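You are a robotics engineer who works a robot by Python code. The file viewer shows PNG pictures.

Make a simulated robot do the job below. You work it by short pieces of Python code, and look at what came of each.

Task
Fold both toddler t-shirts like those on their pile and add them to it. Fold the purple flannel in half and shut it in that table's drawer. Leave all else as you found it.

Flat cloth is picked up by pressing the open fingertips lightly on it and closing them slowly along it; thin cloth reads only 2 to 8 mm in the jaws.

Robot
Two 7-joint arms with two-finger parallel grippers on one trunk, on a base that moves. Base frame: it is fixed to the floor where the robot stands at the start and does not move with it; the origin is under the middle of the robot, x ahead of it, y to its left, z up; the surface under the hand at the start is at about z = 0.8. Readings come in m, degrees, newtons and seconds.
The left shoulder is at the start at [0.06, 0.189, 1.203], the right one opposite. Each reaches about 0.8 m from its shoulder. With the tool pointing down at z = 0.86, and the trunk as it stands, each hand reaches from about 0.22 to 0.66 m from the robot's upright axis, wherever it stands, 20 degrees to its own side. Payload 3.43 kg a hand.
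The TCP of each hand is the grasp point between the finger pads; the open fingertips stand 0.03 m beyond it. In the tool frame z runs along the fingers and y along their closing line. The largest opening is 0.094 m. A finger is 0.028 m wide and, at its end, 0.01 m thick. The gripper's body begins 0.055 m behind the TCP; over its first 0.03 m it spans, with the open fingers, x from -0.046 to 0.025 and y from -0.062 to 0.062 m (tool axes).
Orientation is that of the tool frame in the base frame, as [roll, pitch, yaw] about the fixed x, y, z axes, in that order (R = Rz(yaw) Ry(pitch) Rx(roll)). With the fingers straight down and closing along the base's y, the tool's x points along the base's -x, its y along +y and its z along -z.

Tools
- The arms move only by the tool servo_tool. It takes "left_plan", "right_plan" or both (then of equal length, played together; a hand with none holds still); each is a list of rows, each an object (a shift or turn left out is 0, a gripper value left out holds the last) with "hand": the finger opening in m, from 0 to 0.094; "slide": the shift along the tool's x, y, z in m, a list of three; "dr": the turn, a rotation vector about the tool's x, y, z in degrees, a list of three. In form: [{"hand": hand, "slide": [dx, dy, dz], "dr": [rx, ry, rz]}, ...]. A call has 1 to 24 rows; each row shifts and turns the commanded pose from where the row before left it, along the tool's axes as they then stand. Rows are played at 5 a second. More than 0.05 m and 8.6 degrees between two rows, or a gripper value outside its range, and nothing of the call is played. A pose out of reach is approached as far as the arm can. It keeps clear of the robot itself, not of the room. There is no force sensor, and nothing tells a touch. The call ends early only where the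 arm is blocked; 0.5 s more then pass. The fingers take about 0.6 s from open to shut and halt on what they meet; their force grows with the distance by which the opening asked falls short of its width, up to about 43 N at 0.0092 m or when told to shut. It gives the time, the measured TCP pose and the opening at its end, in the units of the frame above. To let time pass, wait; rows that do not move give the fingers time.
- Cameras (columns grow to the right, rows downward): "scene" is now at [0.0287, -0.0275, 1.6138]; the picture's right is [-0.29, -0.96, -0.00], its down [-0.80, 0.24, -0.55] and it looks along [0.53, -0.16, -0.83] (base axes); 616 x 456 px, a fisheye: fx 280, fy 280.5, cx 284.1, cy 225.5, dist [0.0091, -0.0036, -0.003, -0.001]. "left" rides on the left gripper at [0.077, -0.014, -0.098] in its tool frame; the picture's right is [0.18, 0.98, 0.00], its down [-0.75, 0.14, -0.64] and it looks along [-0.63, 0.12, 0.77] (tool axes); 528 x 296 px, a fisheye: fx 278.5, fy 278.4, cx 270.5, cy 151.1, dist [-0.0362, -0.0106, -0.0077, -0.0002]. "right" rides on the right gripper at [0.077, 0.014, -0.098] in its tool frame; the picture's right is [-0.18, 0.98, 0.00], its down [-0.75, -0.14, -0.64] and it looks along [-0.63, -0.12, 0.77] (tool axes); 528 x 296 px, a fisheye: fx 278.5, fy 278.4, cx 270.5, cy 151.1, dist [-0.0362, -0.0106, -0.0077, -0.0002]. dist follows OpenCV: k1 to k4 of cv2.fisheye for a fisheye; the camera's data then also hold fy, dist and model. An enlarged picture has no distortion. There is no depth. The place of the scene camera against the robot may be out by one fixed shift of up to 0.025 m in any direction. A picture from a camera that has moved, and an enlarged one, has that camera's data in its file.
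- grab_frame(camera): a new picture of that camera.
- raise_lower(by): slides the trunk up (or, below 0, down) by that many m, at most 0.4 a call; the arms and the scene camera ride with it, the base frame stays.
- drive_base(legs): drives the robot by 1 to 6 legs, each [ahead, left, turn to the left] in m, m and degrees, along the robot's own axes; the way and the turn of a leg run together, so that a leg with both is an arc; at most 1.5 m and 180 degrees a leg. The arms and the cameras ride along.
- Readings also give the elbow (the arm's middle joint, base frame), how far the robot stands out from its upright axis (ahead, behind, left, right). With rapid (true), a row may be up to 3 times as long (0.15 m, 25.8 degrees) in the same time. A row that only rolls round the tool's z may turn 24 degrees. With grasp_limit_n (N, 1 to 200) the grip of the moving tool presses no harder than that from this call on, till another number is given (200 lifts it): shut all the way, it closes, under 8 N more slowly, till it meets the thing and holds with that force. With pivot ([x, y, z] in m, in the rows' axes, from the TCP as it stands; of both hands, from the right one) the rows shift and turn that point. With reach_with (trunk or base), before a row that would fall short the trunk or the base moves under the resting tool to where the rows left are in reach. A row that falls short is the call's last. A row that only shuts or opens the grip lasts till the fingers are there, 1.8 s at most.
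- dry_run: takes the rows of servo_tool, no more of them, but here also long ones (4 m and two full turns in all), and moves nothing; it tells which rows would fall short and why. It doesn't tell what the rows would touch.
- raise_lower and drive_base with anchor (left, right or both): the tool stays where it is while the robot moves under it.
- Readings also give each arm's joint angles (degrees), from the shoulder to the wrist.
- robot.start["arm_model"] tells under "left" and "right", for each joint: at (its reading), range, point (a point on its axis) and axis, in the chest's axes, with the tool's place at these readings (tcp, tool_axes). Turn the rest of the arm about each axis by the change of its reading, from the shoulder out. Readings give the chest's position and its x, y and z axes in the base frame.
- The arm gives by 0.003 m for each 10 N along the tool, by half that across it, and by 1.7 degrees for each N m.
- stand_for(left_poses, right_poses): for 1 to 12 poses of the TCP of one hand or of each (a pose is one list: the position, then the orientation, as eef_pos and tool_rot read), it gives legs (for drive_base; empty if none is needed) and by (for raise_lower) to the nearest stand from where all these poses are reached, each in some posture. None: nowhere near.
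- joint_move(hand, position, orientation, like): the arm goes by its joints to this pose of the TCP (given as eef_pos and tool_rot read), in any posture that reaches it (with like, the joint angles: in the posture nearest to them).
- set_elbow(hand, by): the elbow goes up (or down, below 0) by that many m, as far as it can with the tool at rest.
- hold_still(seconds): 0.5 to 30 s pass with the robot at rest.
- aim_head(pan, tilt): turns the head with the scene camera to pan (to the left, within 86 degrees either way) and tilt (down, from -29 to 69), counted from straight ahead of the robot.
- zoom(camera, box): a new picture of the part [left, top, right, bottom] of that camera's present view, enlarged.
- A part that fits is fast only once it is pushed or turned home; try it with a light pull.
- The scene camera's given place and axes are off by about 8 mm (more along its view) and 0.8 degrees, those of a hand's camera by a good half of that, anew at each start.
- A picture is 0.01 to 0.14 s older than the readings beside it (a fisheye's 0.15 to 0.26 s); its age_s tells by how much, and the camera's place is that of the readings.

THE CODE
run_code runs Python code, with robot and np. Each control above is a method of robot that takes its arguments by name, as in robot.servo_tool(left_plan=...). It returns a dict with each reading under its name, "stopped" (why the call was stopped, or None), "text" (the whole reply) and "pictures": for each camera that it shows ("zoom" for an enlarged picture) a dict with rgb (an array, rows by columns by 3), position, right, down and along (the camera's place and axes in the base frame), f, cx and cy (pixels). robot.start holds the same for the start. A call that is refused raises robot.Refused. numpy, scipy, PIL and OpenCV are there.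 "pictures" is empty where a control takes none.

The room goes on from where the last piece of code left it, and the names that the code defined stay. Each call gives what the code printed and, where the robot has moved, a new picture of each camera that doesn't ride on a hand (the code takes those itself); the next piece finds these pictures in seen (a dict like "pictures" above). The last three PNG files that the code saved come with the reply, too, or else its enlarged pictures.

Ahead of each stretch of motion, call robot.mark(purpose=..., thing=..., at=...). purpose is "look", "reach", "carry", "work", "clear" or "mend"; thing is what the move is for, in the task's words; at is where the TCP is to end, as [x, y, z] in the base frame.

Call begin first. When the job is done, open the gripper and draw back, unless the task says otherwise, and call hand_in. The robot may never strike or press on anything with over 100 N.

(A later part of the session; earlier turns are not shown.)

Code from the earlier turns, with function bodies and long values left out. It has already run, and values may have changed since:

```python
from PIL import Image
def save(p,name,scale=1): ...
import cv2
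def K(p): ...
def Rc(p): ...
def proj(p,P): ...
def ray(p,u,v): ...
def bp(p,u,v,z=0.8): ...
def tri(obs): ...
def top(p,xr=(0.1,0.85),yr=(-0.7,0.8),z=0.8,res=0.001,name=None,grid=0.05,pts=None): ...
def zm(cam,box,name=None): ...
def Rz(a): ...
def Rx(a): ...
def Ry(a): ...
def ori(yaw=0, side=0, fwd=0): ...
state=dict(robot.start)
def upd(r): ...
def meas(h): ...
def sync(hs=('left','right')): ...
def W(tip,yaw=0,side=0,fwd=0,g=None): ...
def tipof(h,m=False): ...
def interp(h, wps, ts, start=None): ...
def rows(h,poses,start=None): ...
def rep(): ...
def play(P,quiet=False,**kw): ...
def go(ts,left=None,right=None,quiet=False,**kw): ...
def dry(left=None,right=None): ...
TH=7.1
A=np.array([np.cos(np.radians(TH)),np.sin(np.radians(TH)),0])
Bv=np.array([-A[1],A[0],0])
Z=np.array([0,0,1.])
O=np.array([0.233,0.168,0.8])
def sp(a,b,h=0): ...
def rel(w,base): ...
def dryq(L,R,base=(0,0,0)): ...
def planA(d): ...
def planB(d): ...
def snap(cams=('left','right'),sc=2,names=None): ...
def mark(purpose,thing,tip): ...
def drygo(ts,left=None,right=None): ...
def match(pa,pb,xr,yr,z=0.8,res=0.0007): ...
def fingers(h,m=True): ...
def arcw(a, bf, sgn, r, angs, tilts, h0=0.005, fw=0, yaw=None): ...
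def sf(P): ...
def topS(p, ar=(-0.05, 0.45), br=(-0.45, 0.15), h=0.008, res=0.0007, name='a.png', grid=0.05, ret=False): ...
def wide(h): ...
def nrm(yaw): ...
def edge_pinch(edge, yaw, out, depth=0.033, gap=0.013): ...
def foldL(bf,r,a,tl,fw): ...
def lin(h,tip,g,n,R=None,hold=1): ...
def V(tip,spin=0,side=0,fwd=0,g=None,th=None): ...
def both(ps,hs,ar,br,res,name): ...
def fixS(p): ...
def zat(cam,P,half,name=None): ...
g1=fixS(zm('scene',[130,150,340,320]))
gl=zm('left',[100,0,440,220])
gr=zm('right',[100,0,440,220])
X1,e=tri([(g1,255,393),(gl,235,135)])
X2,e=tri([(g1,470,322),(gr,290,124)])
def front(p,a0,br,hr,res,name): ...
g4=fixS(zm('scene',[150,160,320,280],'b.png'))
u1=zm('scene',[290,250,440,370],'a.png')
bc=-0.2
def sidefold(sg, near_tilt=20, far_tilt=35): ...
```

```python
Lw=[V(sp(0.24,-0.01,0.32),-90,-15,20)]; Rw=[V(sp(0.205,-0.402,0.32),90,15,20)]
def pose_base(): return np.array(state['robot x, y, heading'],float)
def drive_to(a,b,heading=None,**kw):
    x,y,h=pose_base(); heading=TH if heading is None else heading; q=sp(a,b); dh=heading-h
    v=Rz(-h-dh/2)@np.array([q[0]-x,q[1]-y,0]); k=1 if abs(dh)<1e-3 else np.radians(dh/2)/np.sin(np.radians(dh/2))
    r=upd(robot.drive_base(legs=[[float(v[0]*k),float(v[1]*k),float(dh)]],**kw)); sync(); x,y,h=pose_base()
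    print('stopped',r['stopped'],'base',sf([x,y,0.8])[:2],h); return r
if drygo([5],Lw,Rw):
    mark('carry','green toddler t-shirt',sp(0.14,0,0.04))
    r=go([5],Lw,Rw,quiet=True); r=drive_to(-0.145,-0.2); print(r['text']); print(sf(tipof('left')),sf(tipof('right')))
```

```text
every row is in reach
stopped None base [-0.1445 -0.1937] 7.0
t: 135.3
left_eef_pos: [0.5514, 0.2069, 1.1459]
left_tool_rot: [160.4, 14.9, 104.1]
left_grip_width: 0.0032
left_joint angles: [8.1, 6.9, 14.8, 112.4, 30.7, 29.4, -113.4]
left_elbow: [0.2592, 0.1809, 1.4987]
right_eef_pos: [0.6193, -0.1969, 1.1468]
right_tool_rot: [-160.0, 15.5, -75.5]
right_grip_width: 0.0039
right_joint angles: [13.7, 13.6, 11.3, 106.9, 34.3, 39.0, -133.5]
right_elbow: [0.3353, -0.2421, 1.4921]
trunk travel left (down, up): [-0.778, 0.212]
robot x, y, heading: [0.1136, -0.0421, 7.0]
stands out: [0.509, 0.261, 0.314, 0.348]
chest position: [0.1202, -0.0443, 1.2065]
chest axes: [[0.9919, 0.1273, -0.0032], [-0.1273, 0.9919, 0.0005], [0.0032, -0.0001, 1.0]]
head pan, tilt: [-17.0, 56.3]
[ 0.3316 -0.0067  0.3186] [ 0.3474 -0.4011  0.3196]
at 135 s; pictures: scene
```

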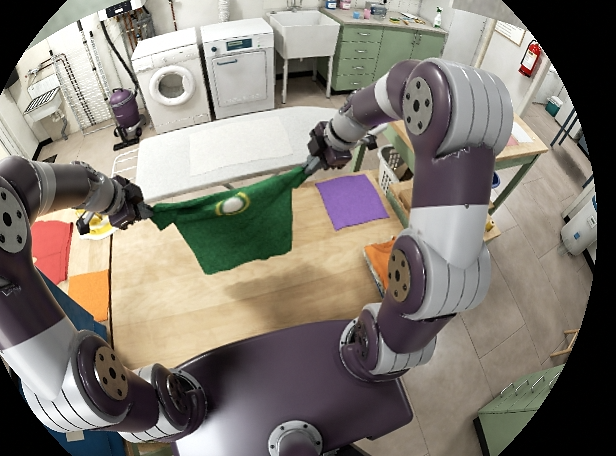

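```python
pts=[(0.44,0.315,25),(0.485,0.285,30),(0.43,0.225,27),(0.33,0.145,20),(0.23,0.075,10),(0.145,0.035,0)]
Lw=[V(sp(a,0.003,h),-90,-15,f) for a,h,f in pts]; Rw=[V(sp(a,-0.403,h),90,15,f) for a,h,f in pts]
ts=[4,7,11,15,19,24]
if drygo(ts,Lw,Rw):
    r=go(ts,Lw,Rw); P28=snap(sc=0); g1=fixS(zm('scene',[120,190,350,350],'a.png'))
    topS(wide('left'),(-0.03,0.5),(-0.48,0.08),h=0.008,res=0.0008,name='b.png'); topS(wide('right'),(-0.03,0.5),(-0.48,0.08),h=0.008,res=0.0008,name='c.png')
```

```text
every row is in reach
left tip [0.3742 0.1891 0.8363] err mm [-2.3  0.3  1.3] rot err [-0.1  0.2  0. ] w 0.0032 q [17.4, 10.8, 77.4, 89.4, 63.8, 16.0, -171.0]
right tip [ 0.425  -0.2145  0.8345] err mm [-1.9 -0.4 -0.5] rot err [-0.2 -0.2 -0.2] w 0.0039 q [19.6, 9.4, 79.1, 88.4, 61.5, 16.0, -170.4]
at 144 s; pictures: scene, a.png, b.png, c.png
```

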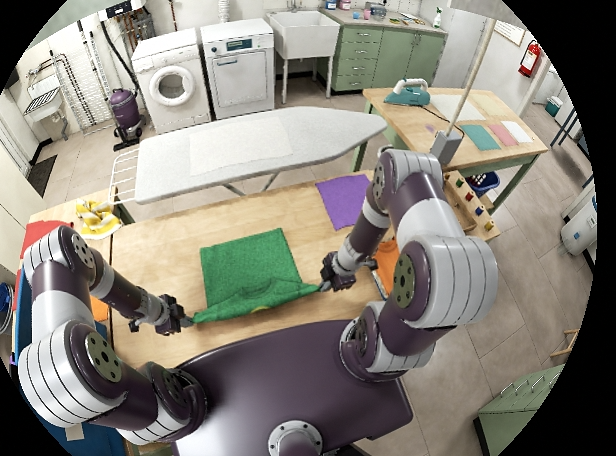

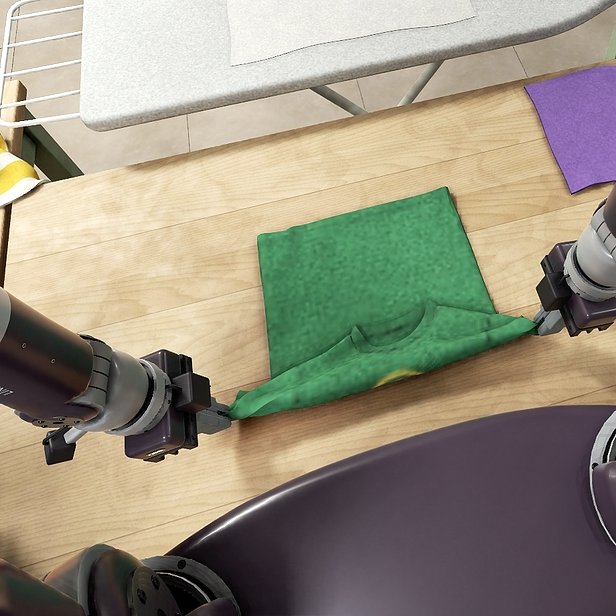

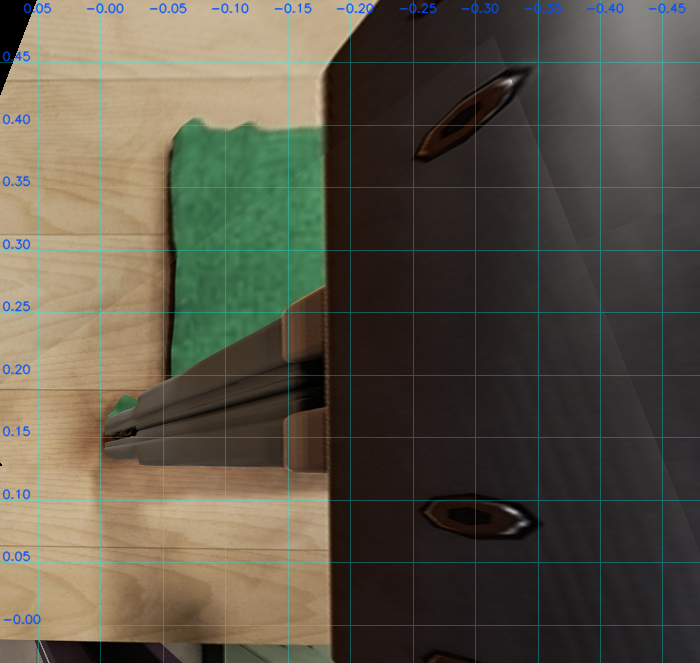

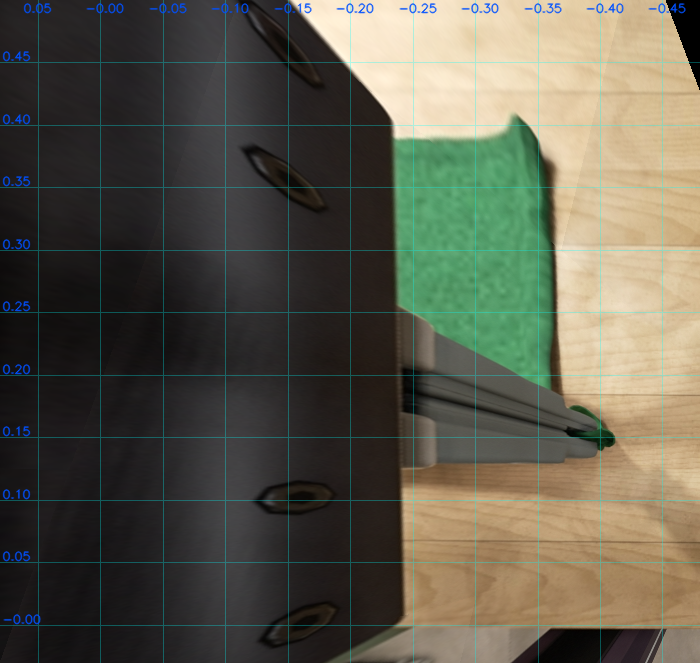

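```python
g1=fixS(zm('scene',[190,220,300,280],'a.png')); g2=fixS(zm('scene',[185,255,330,335],'b.png'))
topS([g1,g2],(0.05,0.45),(-0.45,0.05),h=0.006,res=0.0005,name='c.png')
```

```text
at 144 s; pictures: a.png, b.png, c.png
```

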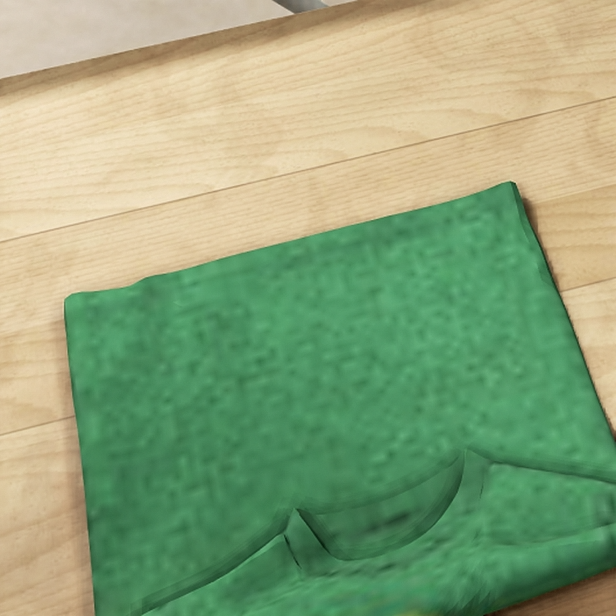

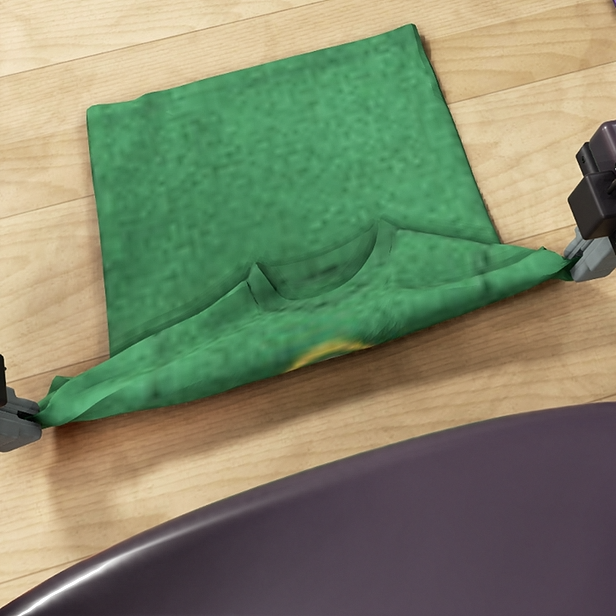

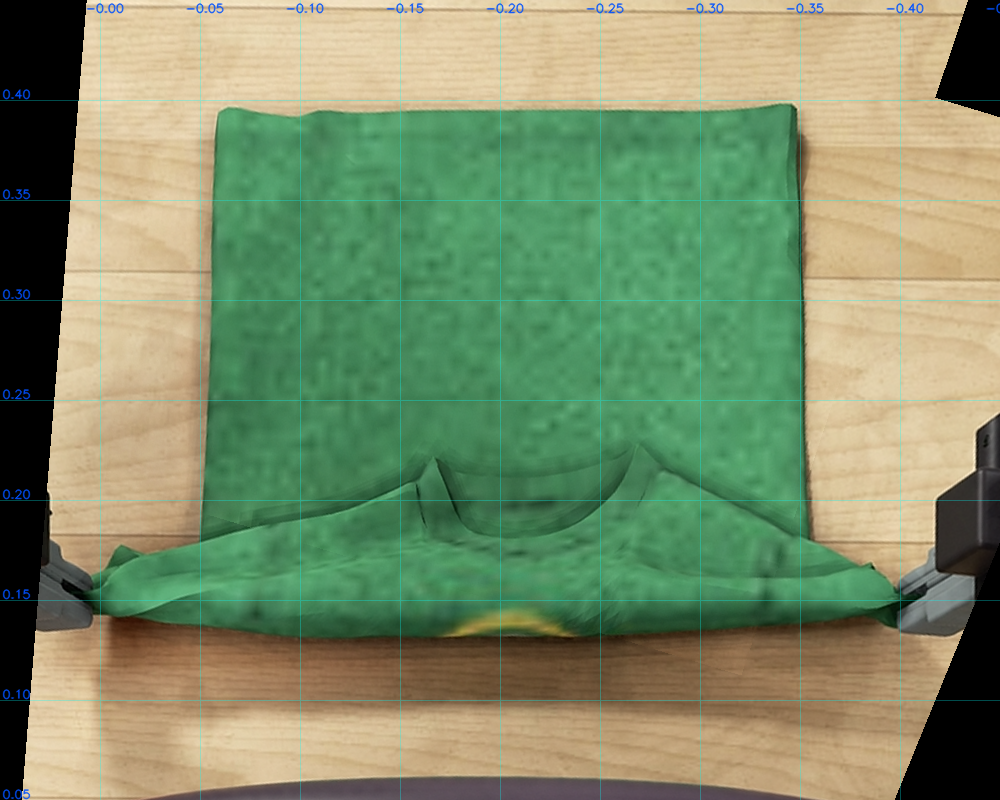

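```python
Lw=[V(sp(0.145,0.003,0.016),-90,-11,0,g=0.003),V(sp(0.145,0.005,0.016),-90,-9,0,g=0.026),V(sp(0.148,0.005,0.06),-90,-8,0,g=0.035),V(sp(0.185,-0.125,0.06),-90,-4,0,g=0.046)]
Rw=[V(sp(0.145,-0.403,0.016),90,11,0,g=0.003),V(sp(0.145,-0.405,0.016),90,9,0,g=0.026),V(sp(0.148,-0.405,0.06),90,8,0,g=0.035),V(sp(0.19,-0.30,0.06),90,4,0,g=0.046)]
ts=[3,5,8,14]
if drygo(ts,Lw,Rw):
    mark('reach','green toddler t-shirt',sp(0.19,-0.125,0.005))
    r=go(ts,Lw,Rw); P29=snap(sc=0); g1=fixS(zm('scene',[170,220,340,340],'a.png'))
    both([wide('left'),wide('right')],[0.012,0.012],(0.05,0.3),(-0.45,0.05),0.0007,'b.png')
    gl=zm('left',[150,0,400,200]); gr=zm('right',[140,0,390,200]); Image.fromarray(np.hstack([gl['rgb'],gr['rgb']])).save('c.png'); Image.open('a.png').save('a.png')
```

```text
every row is in reach
left tip [0.43   0.0668 0.8609] err mm [-2.  -0.1  0.9] rot err [0.1 0.1 0.3] w 0.0455 q [-21.1, 24.8, 48.8, 102.1, 51.2, 4.7, -119.9]
right tip [ 0.4558 -0.1072  0.8607] err mm [-2.8 -1.   0.7] rot err [ 0.1  0.  -0.2] w 0.0457 q [-14.1, 21.0, 54.1, 100.5, 49.6, 5.1, -124.9]
at 148 s; pictures: scene, b.png, c.png, a.png
```

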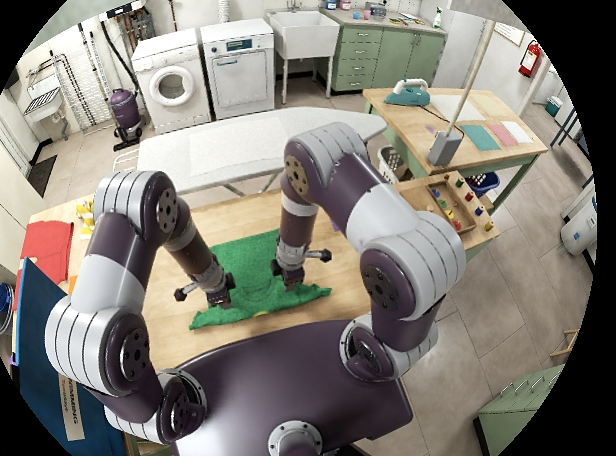

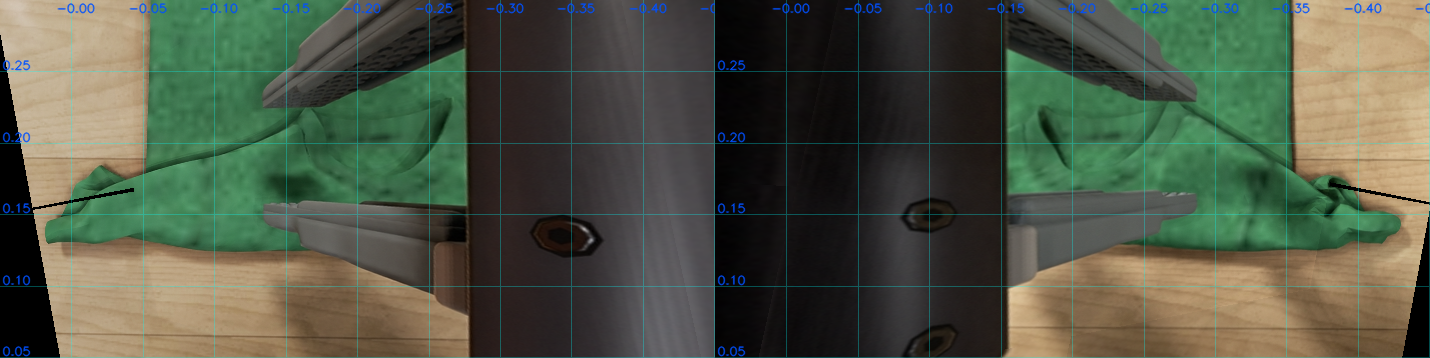

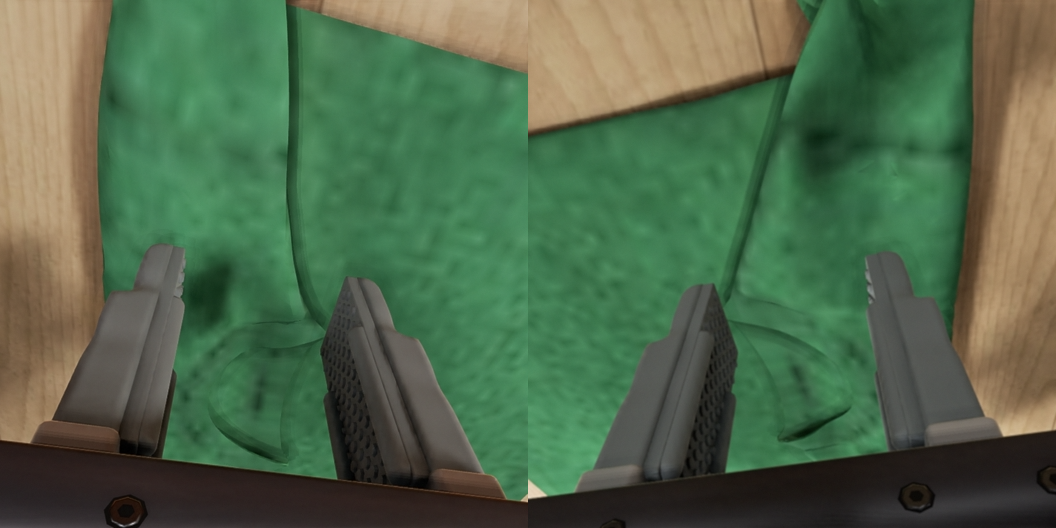

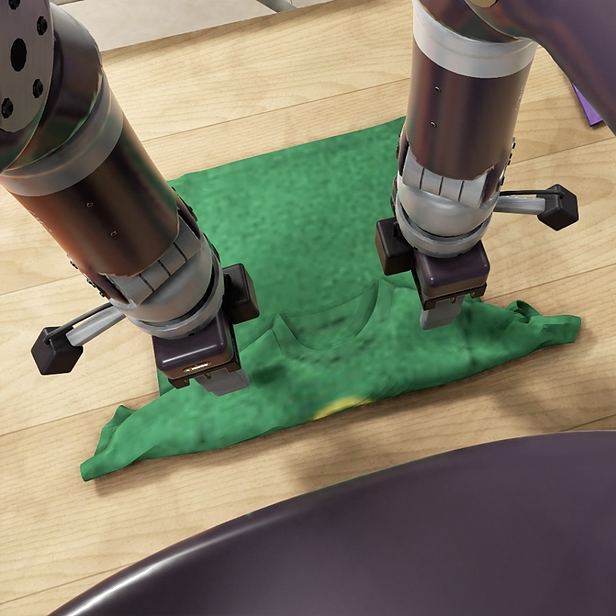

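```python
cL,sL,wL=edge_pinch(sp(0.199,-0.125),TH-75,1,0.03,0.012); cR,sR,wR=edge_pinch(sp(0.209,-0.303),TH+66,-1,0.03,0.012)
Lw=[V(cL+0.028*Z,-77,-1,1,g=wL),V(cL+0.0075*Z,-75,0,2)]; Rw=[V(cR+0.028*Z,70,1,1,g=wR),V(cR+0.007*Z,66,0,2)]
if drygo([4,7],Lw,Rw):
    r=go([4,7],Lw,Rw); a1=zm('left',[190,10,370,190]); a2=zm('right',[170,10,350,190])
    r=play({'left':lin('left',cL+0.75*(sL-cL)+0.008*Z,0,7),'right':lin('right',cR+0.75*(sR-cR)+0.0075*Z,0,7)})
    b1=zm('left',[190,10,370,190]); b2=zm('right',[170,10,350,190])
    Image.fromarray(np.hstack([a1['rgb'],a2['rgb']])).save('a.png'); Image.fromarray(np.hstack([b1['rgb'],b2['rgb']])).save('b.png')
```

```text
every row is in reach
left tip [0.4364 0.0653 0.8088] err mm [-1.2  0.1  1.3] rot err [ 0.  -0.1  0.3] w 0.0433 q [-24.8, 32.8, 54.6, 91.3, 58.5, -1.1, -108.6]
right tip [ 0.4669 -0.1052  0.8086] err mm [-2.4 -1.   1.6] rot err [ 0.1 -0.1 -0. ] w 0.0425 q [-17.1, 30.4, 58.5, 89.4, 60.3, -0.7, -108.9]
left tip [0.4238 0.0607 0.8092] err mm [-0.4  0.9  1.2] rot err [0.  0.3 0.3] w 0.0017 q [-26.6, 30.0, 58.6, 90.3, 58.8, -1.0, -107.2]
right tip [ 0.4535 -0.1018  0.8091] err mm [-2.1 -1.8  1.6] rot err [ 0.1  0.1 -0. ] w 0.0024 q [-19.0, 27.0, 63.5, 87.9, 60.7, -0.7, -107.4]
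at 152 s; pictures: scene, a.png, b.png
```

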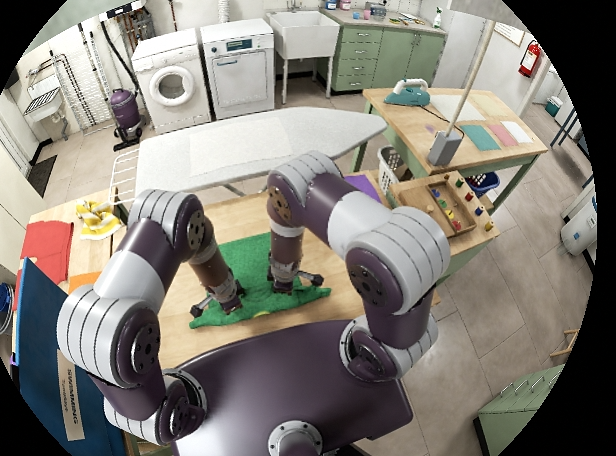

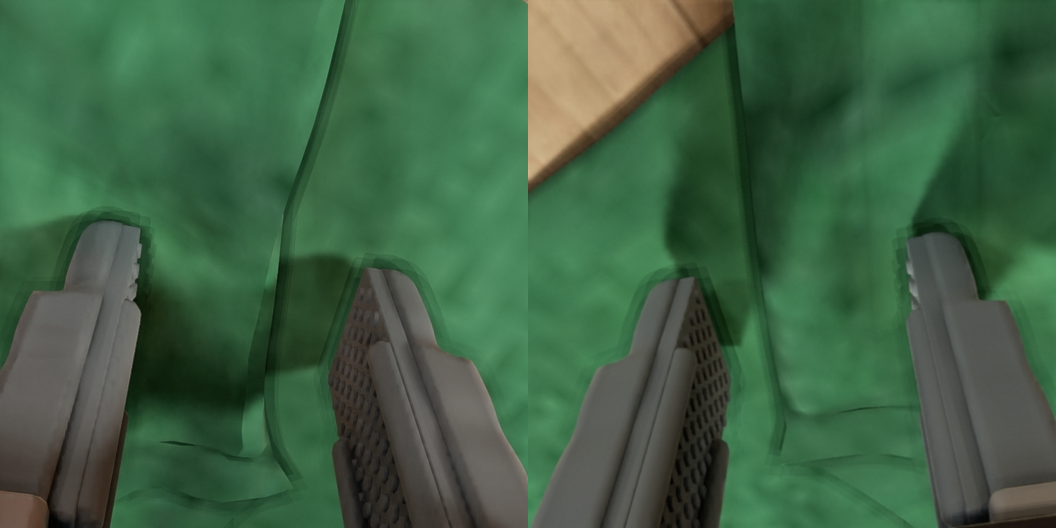

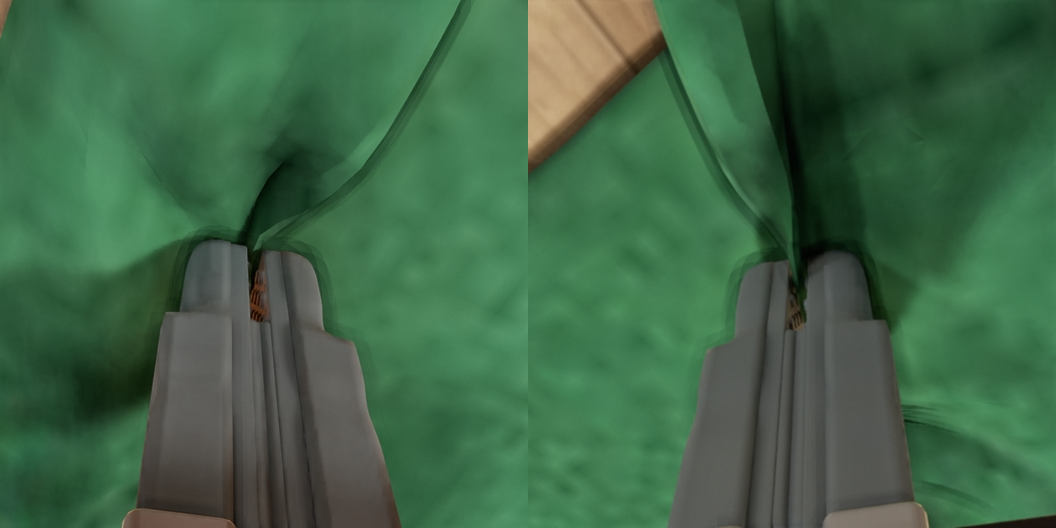

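```python
bL=sf(tipof('left'))[1]; bR=sf(tipof('right'))[1]; print(sf(tipof('left')),sf(tipof('right')))
pts=[(0.165,0.035,-2,0.3),(0.125,0.06,-10,0.55),(0.08,0.045,-18,0.8),(0.052,0.02,-24,1)]
Lw=[V(sp(a,bL,h),-75-22*k,0,f) for a,h,f,k in pts]; Rw=[V(sp(a-0.003*k,bR-0.002,h),66+31*k,0,f) for a,h,f,k in pts]
ts=[3,6,9,13]
if drygo(ts,Lw,Rw):
    mark('work','green toddler t-shirt',Lw[-1][0])
    r=go(ts,Lw,Rw); P30=snap(sc=0); Image.fromarray(np.hstack([P30['left']['rgb'],P30['right']['rgb']])).save('a.png')
    both([wide('left'),wide('right')],[0.006,0.006],(-0.05,0.45),(-0.48,0.08),0.0008,'b.png'); zm('scene',[160,210,350,350],'c.png')
```

```text
[ 0.1765 -0.131   0.008 ] [ 0.1878 -0.2935  0.0075]
every row is in reach
left tip [0.2987 0.0445 0.8217] err mm [-2.  -0.   1.7] rot err [ 0.1  0.2 -0.1] w 0.0015 q [-28.8, 46.6, 34.1, 110.5, 47.7, 15.1, -117.2]
right tip [ 0.3164 -0.12    0.8208] err mm [-1.8 -0.8  0.8] rot err [-0.1 -0.1 -0.2] w 0.0024 q [-21.6, 46.0, 36.0, 113.0, 49.5, 11.3, -125.7]
at 156 s; pictures: scene, tmp.png, b.png, c.png
```

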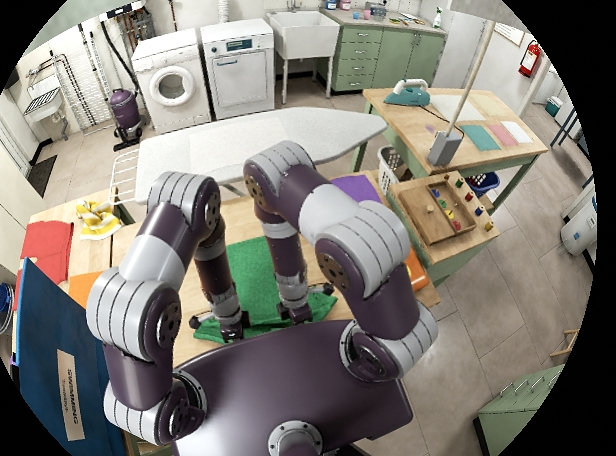

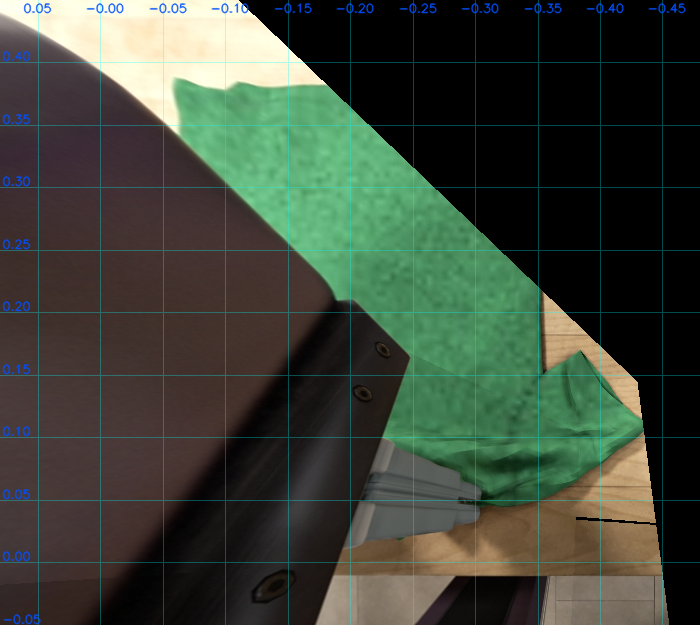

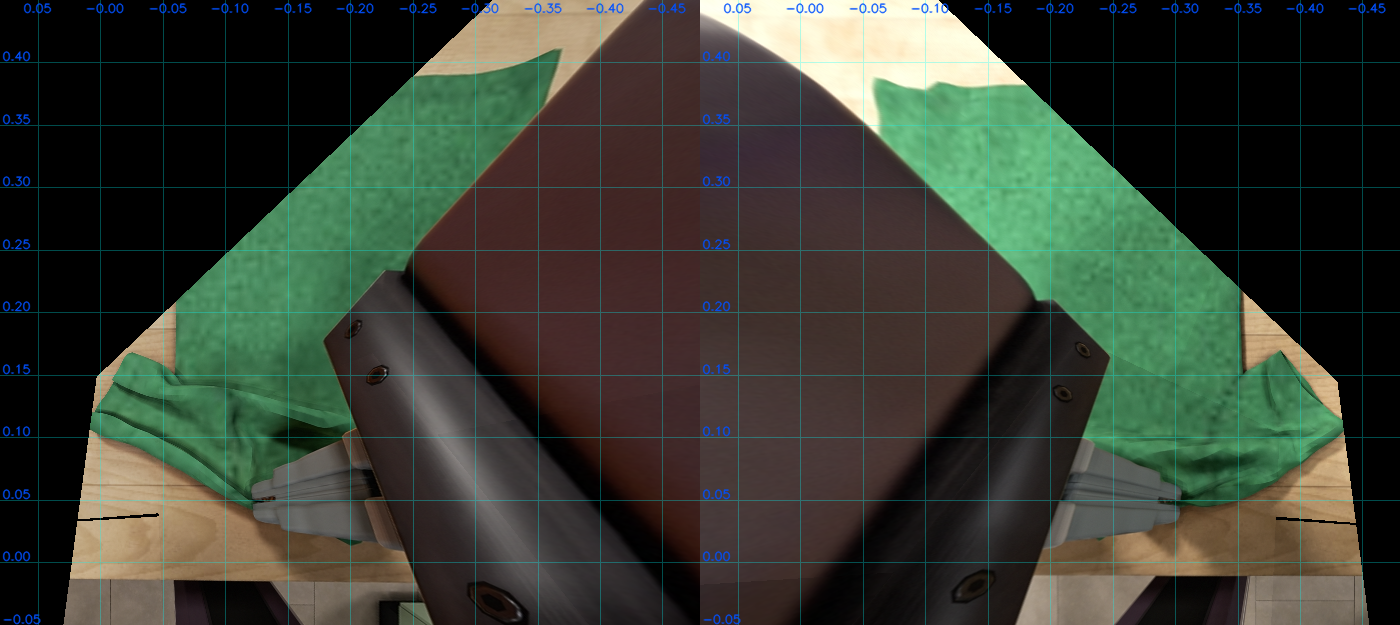

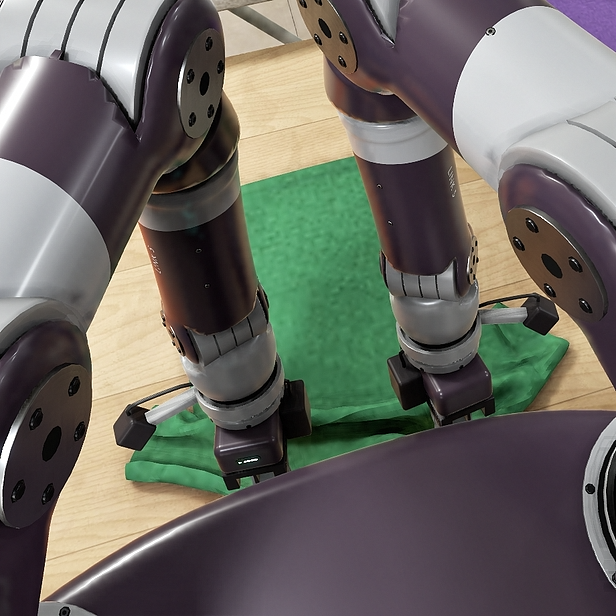

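```python
Lw=[V(sp(0.02,bL+0.003,0.012),-97,0,-27)]; Rw=[V(sp(0.02,bR-0.004,0.011),97,0,-27)]
if drygo([5],Lw,Rw):
    r=go([5],Lw,Rw); P30=snap(sc=0)
    both([wide('left'),wide('right')],[0.006,0.006],(-0.05,0.45),(-0.48,0.08),0.0008,'b.png'); zm('scene',[160,210,350,350],'c.png'); Image.fromarray(np.hstack([P30['left']['rgb'],P30['right']['rgb']])).save('a.png')
```

```text
every row is in reach
left tip [0.2683 0.0426 0.813 ] err mm [-0.3 -0.7  1. ] rot err [-0.2  0.2  0. ] w 0.0015 q [-30.3, 45.0, 42.2, 106.9, 54.8, 16.4, -123.4]
right tip [ 0.2885 -0.1263  0.8114] err mm [-1.  -1.6  0.4] rot err [0.1 0.1 0.1] w 0.0024 q [-22.5, 44.9, 43.9, 108.9, 54.2, 12.6, -130.2]
at 157 s; pictures: scene, b.png, c.png, a.png
```

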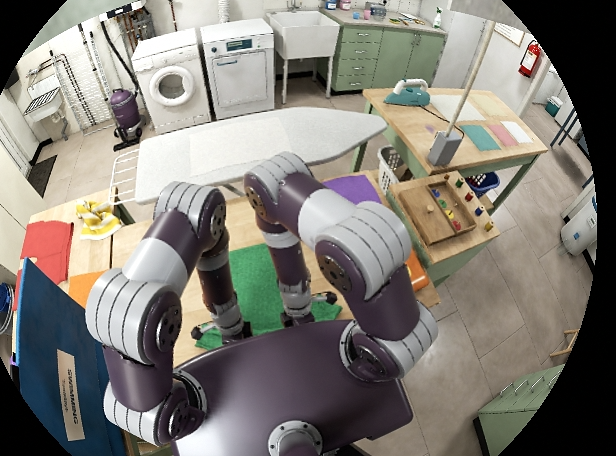

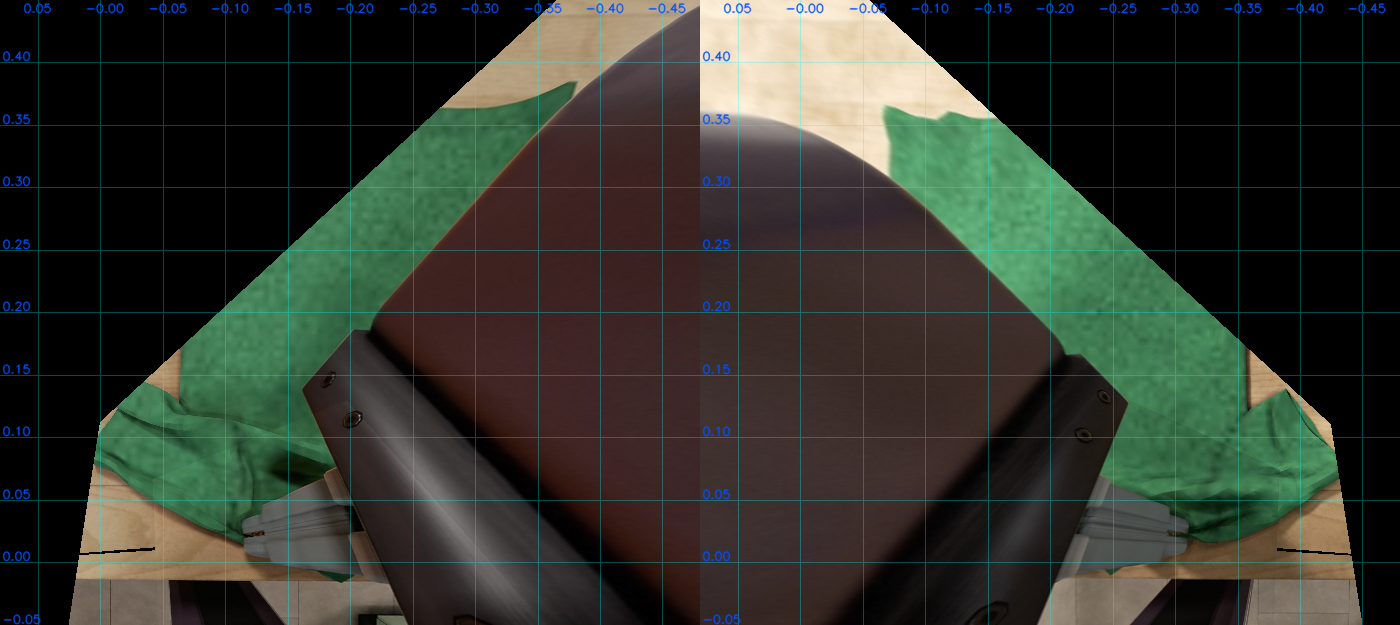

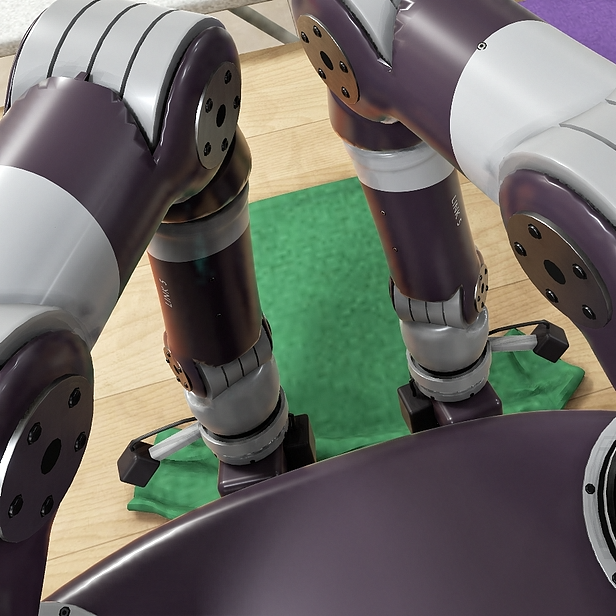

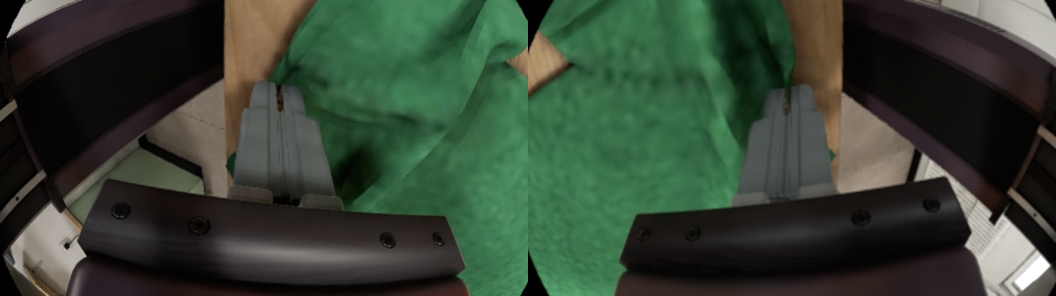

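```python
Lw=[V(sp(0.02,bL+0.003,0.013),-97,0,-27,g=0.022),V(sp(0.03,bL+0.01,0.05),-92,0,-24,g=0.03),V(sp(0.15,0.0,0.09),-50,0,-5,g=0.046)]
Rw=[V(sp(0.02,bR-0.004,0.012),97,0,-27,g=0.022),V(sp(0.03,bR-0.01,0.05),92,0,-24,g=0.03),V(sp(0.22,-0.37,0.11),45,0,-3,g=0.046)]
ts=[2,5,14]
if drygo(ts,Lw,Rw):
    mark('clear','green toddler t-shirt',Lw[-1][0])
    r=go(ts,Lw,Rw,quiet=True); mark('reach','green toddler t-shirt',sp(0.11,0,0)); r=drive_to(-0.195,-0.21); P31=snap(sc=0)
    g1=fixS(zm('scene',[140,200,340,350],'c.png'))
    both([wide('left'),wide('right')],[0.006,0.006],(-0.05,0.42),(-0.48,0.08),0.0008,'b.png'); Image.open('c.png').save('c.png')
```

```text
every row is in reach
stopped None base [-0.1935 -0.2105] 7.5
at 168 s; pictures: scene, tmp.png, b.png, c.png
```

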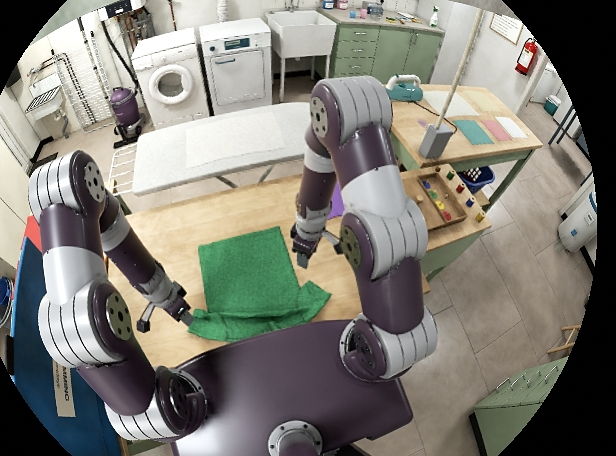

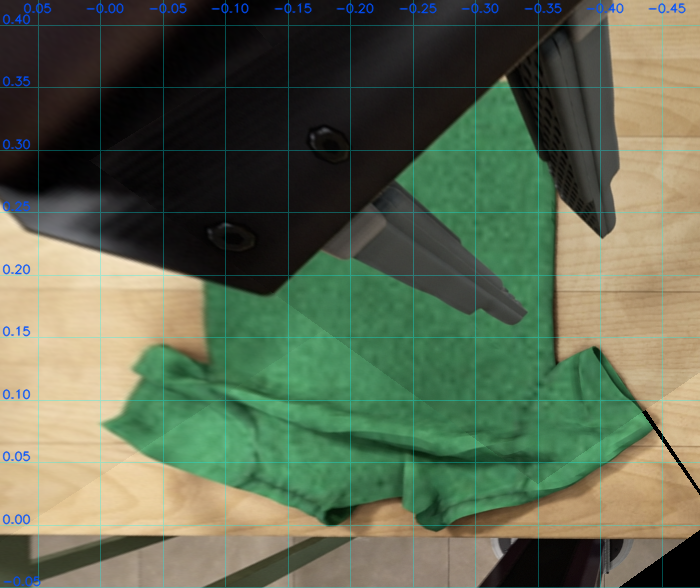

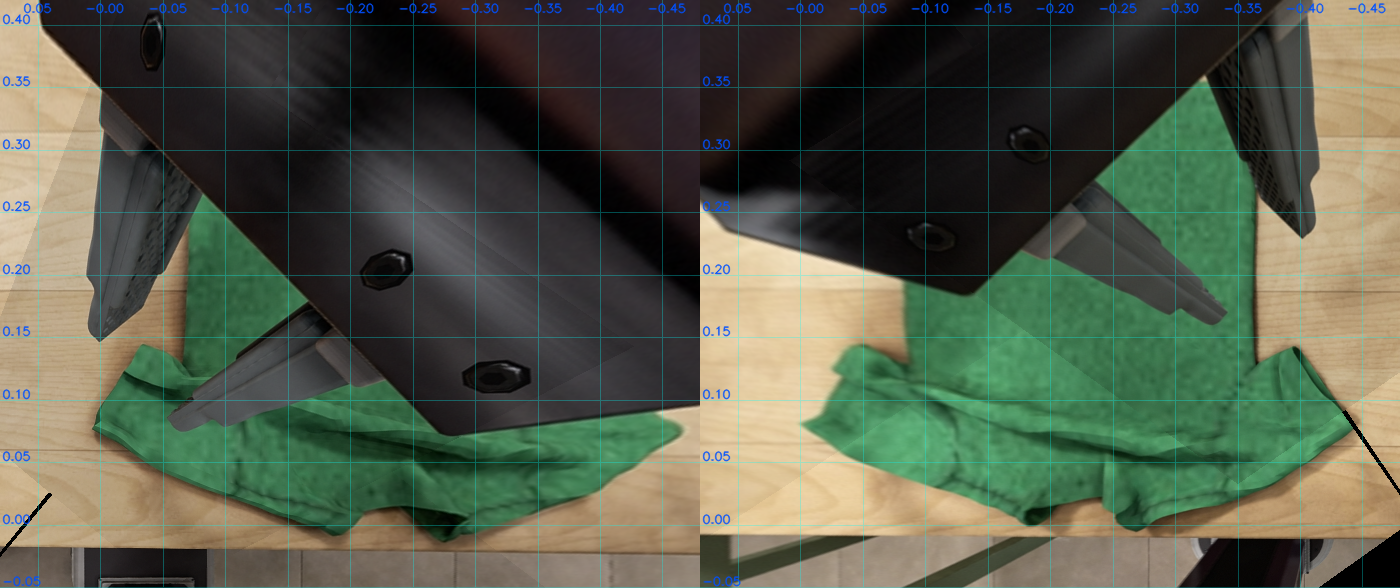

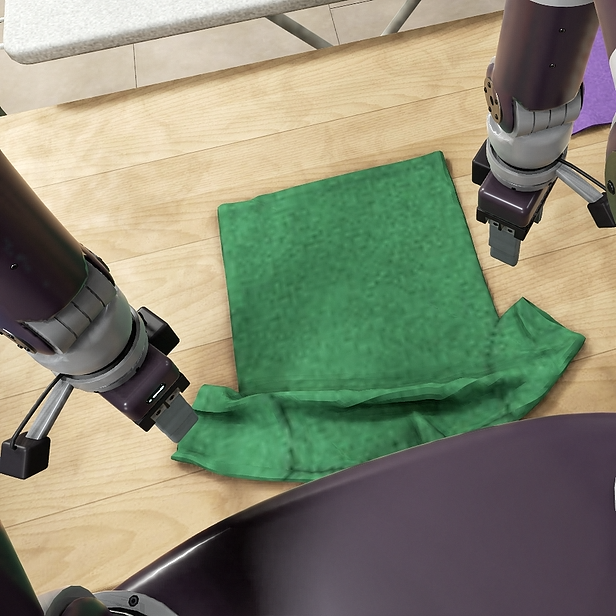

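```python
Lw=[V(sp(0.045,-0.15,0.06),-20,-6,-10,g=0.07),V(sp(0.024,-0.222,0.03),0,0,-12,g=0.078),V(sp(0.024,-0.222,0.0035),0,0,-12)]
Rw=[V(sp(0.25,-0.28,0.07),18,5,0,g=0.08),V(sp(0.27,-0.218,0.03),0,0,0,g=0.094),V(sp(0.27,-0.218,0.001),0,0,0)]
Lw2=[V(sp(0.024,-0.222,0.0035),0,0,-12,g=0.09)]; Rw2=[V(sp(0.30,-0.218,0.001),0,0,0)]
print(dryq(Lw+Lw2,Rw+Rw2))
ts=[6,11,14]
if drygo(ts,Lw,Rw):
    mark('work','green toddler t-shirt',Rw2[0][0])
    r=go(ts,Lw,Rw); r=go([6],Lw2,Rw2); P32=snap(sc=0); Image.fromarray(np.hstack([P32['left']['rgb'],P32['right']['rgb']])).save('a.png')
    both([wide('left'),wide('right')],[0.006,0.006],(-0.05,0.42),(-0.48,0.08),0.0008,'b.png'); zm('scene',[140,200,340,350],'c.png')
```

```text
every row is in reach
every row is in reach
left tip [ 0.2842 -0.0487  0.8054] err mm [-0.1  0.6  2. ] rot err [ 0.1 -0.2 -0.2] w 0.0777 q [-44.6, 36.1, 52.8, 92.1, 47.5, 10.9, -3.3]
right tip [ 0.5267 -0.0141  0.8037] err mm [-1.3  0.8  2.7] rot err [ 0.1 -0.2 -0.1] w 0.0943 q [-24.5, 76.2, -10.4, 94.4, -0.4, 19.6, 25.3]
left tip [ 0.2847 -0.0479  0.8046] err mm [0.5 1.4 1.2] rot err [ 0.2 -0.1 -0. ] w 0.0897 q [-44.3, 36.5, 52.1, 92.3, 47.0, 11.2, -3.0]
right tip [ 0.5551 -0.0111  0.8028] err mm [-2.4  0.1  1.8] rot err [-0.   0.1 -0. ] w 0.0943 q [-22.9, 79.7, -12.0, 86.5, -0.1, 25.9, 23.4]
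at 174 s; pictures: scene, tmp.png, b.png, c.png
```

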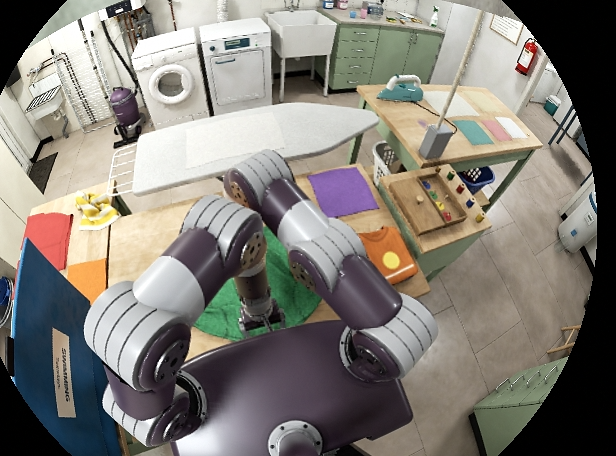

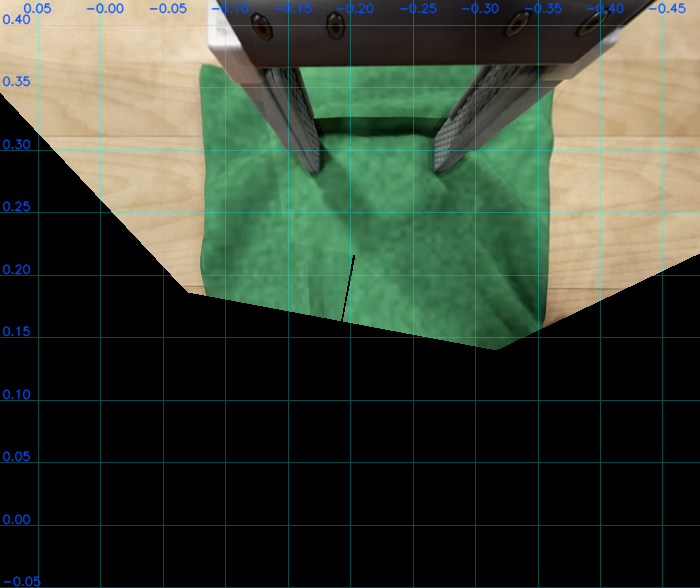

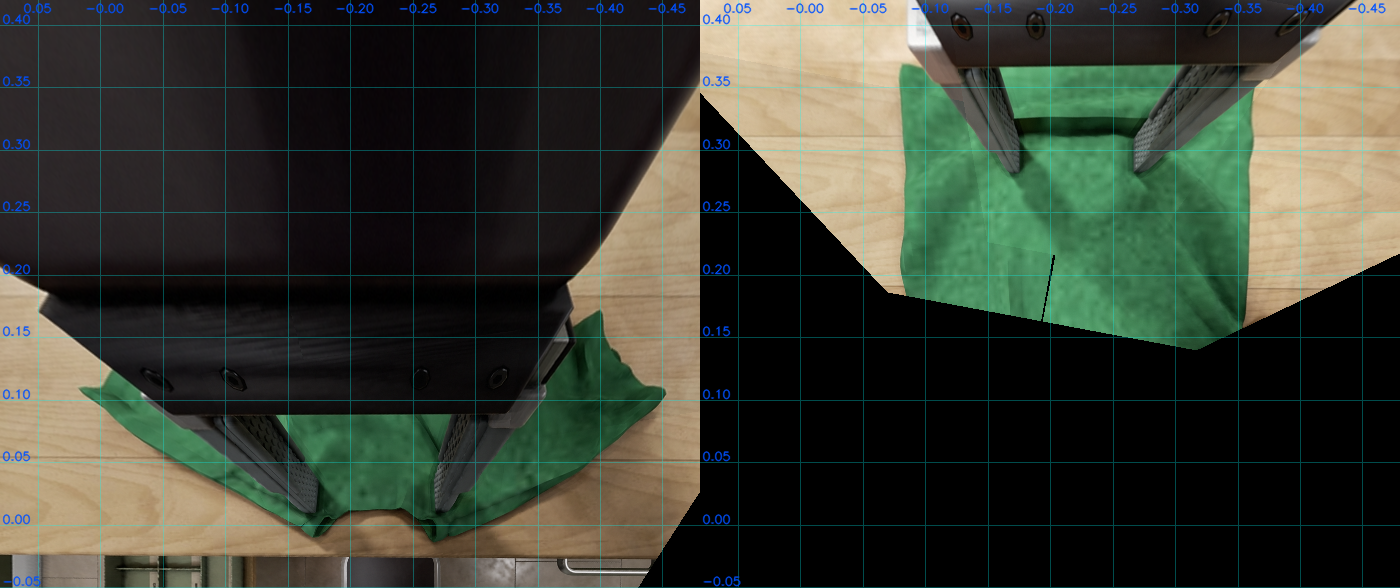

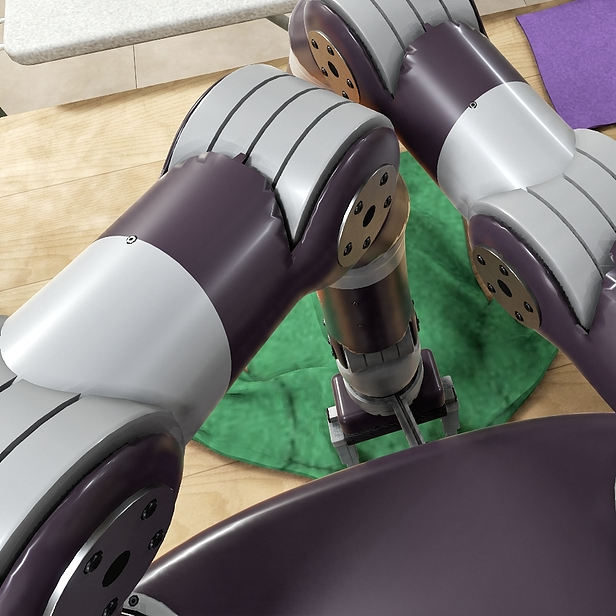

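```python
Rw=[V(sp(0.302,-0.218,0.025),0,0,2),V(sp(0.335,-0.218,0.045),0,0,5)]
if drygo([3,6],None,Rw):
    r=go([3,6],None,Rw); P33=snap(('right',),sc=2); topS(wide('right'),(0.1,0.45),(-0.42,-0.02),h=0.006,res=0.0005,name='a.png')
```

```text
every row is in reach
left tip [ 0.2847 -0.0479  0.8048] err mm [0.5 1.4 1.3] rot err [ 0.2  0.  -0. ] w 0.0897 q [-44.4, 36.4, 52.2, 92.3, 47.1, 11.2, -3.1]
right tip [ 0.5904 -0.0079  0.8439] err mm [-2.  -1.  -1.1] rot err [-0.  -0.   0.1] w 0.0943 q [-22.2, 75.0, -12.9, 87.1, -4.5, 26.3, 26.5]
at 175 s; pictures: scene, right.png, a.png
```

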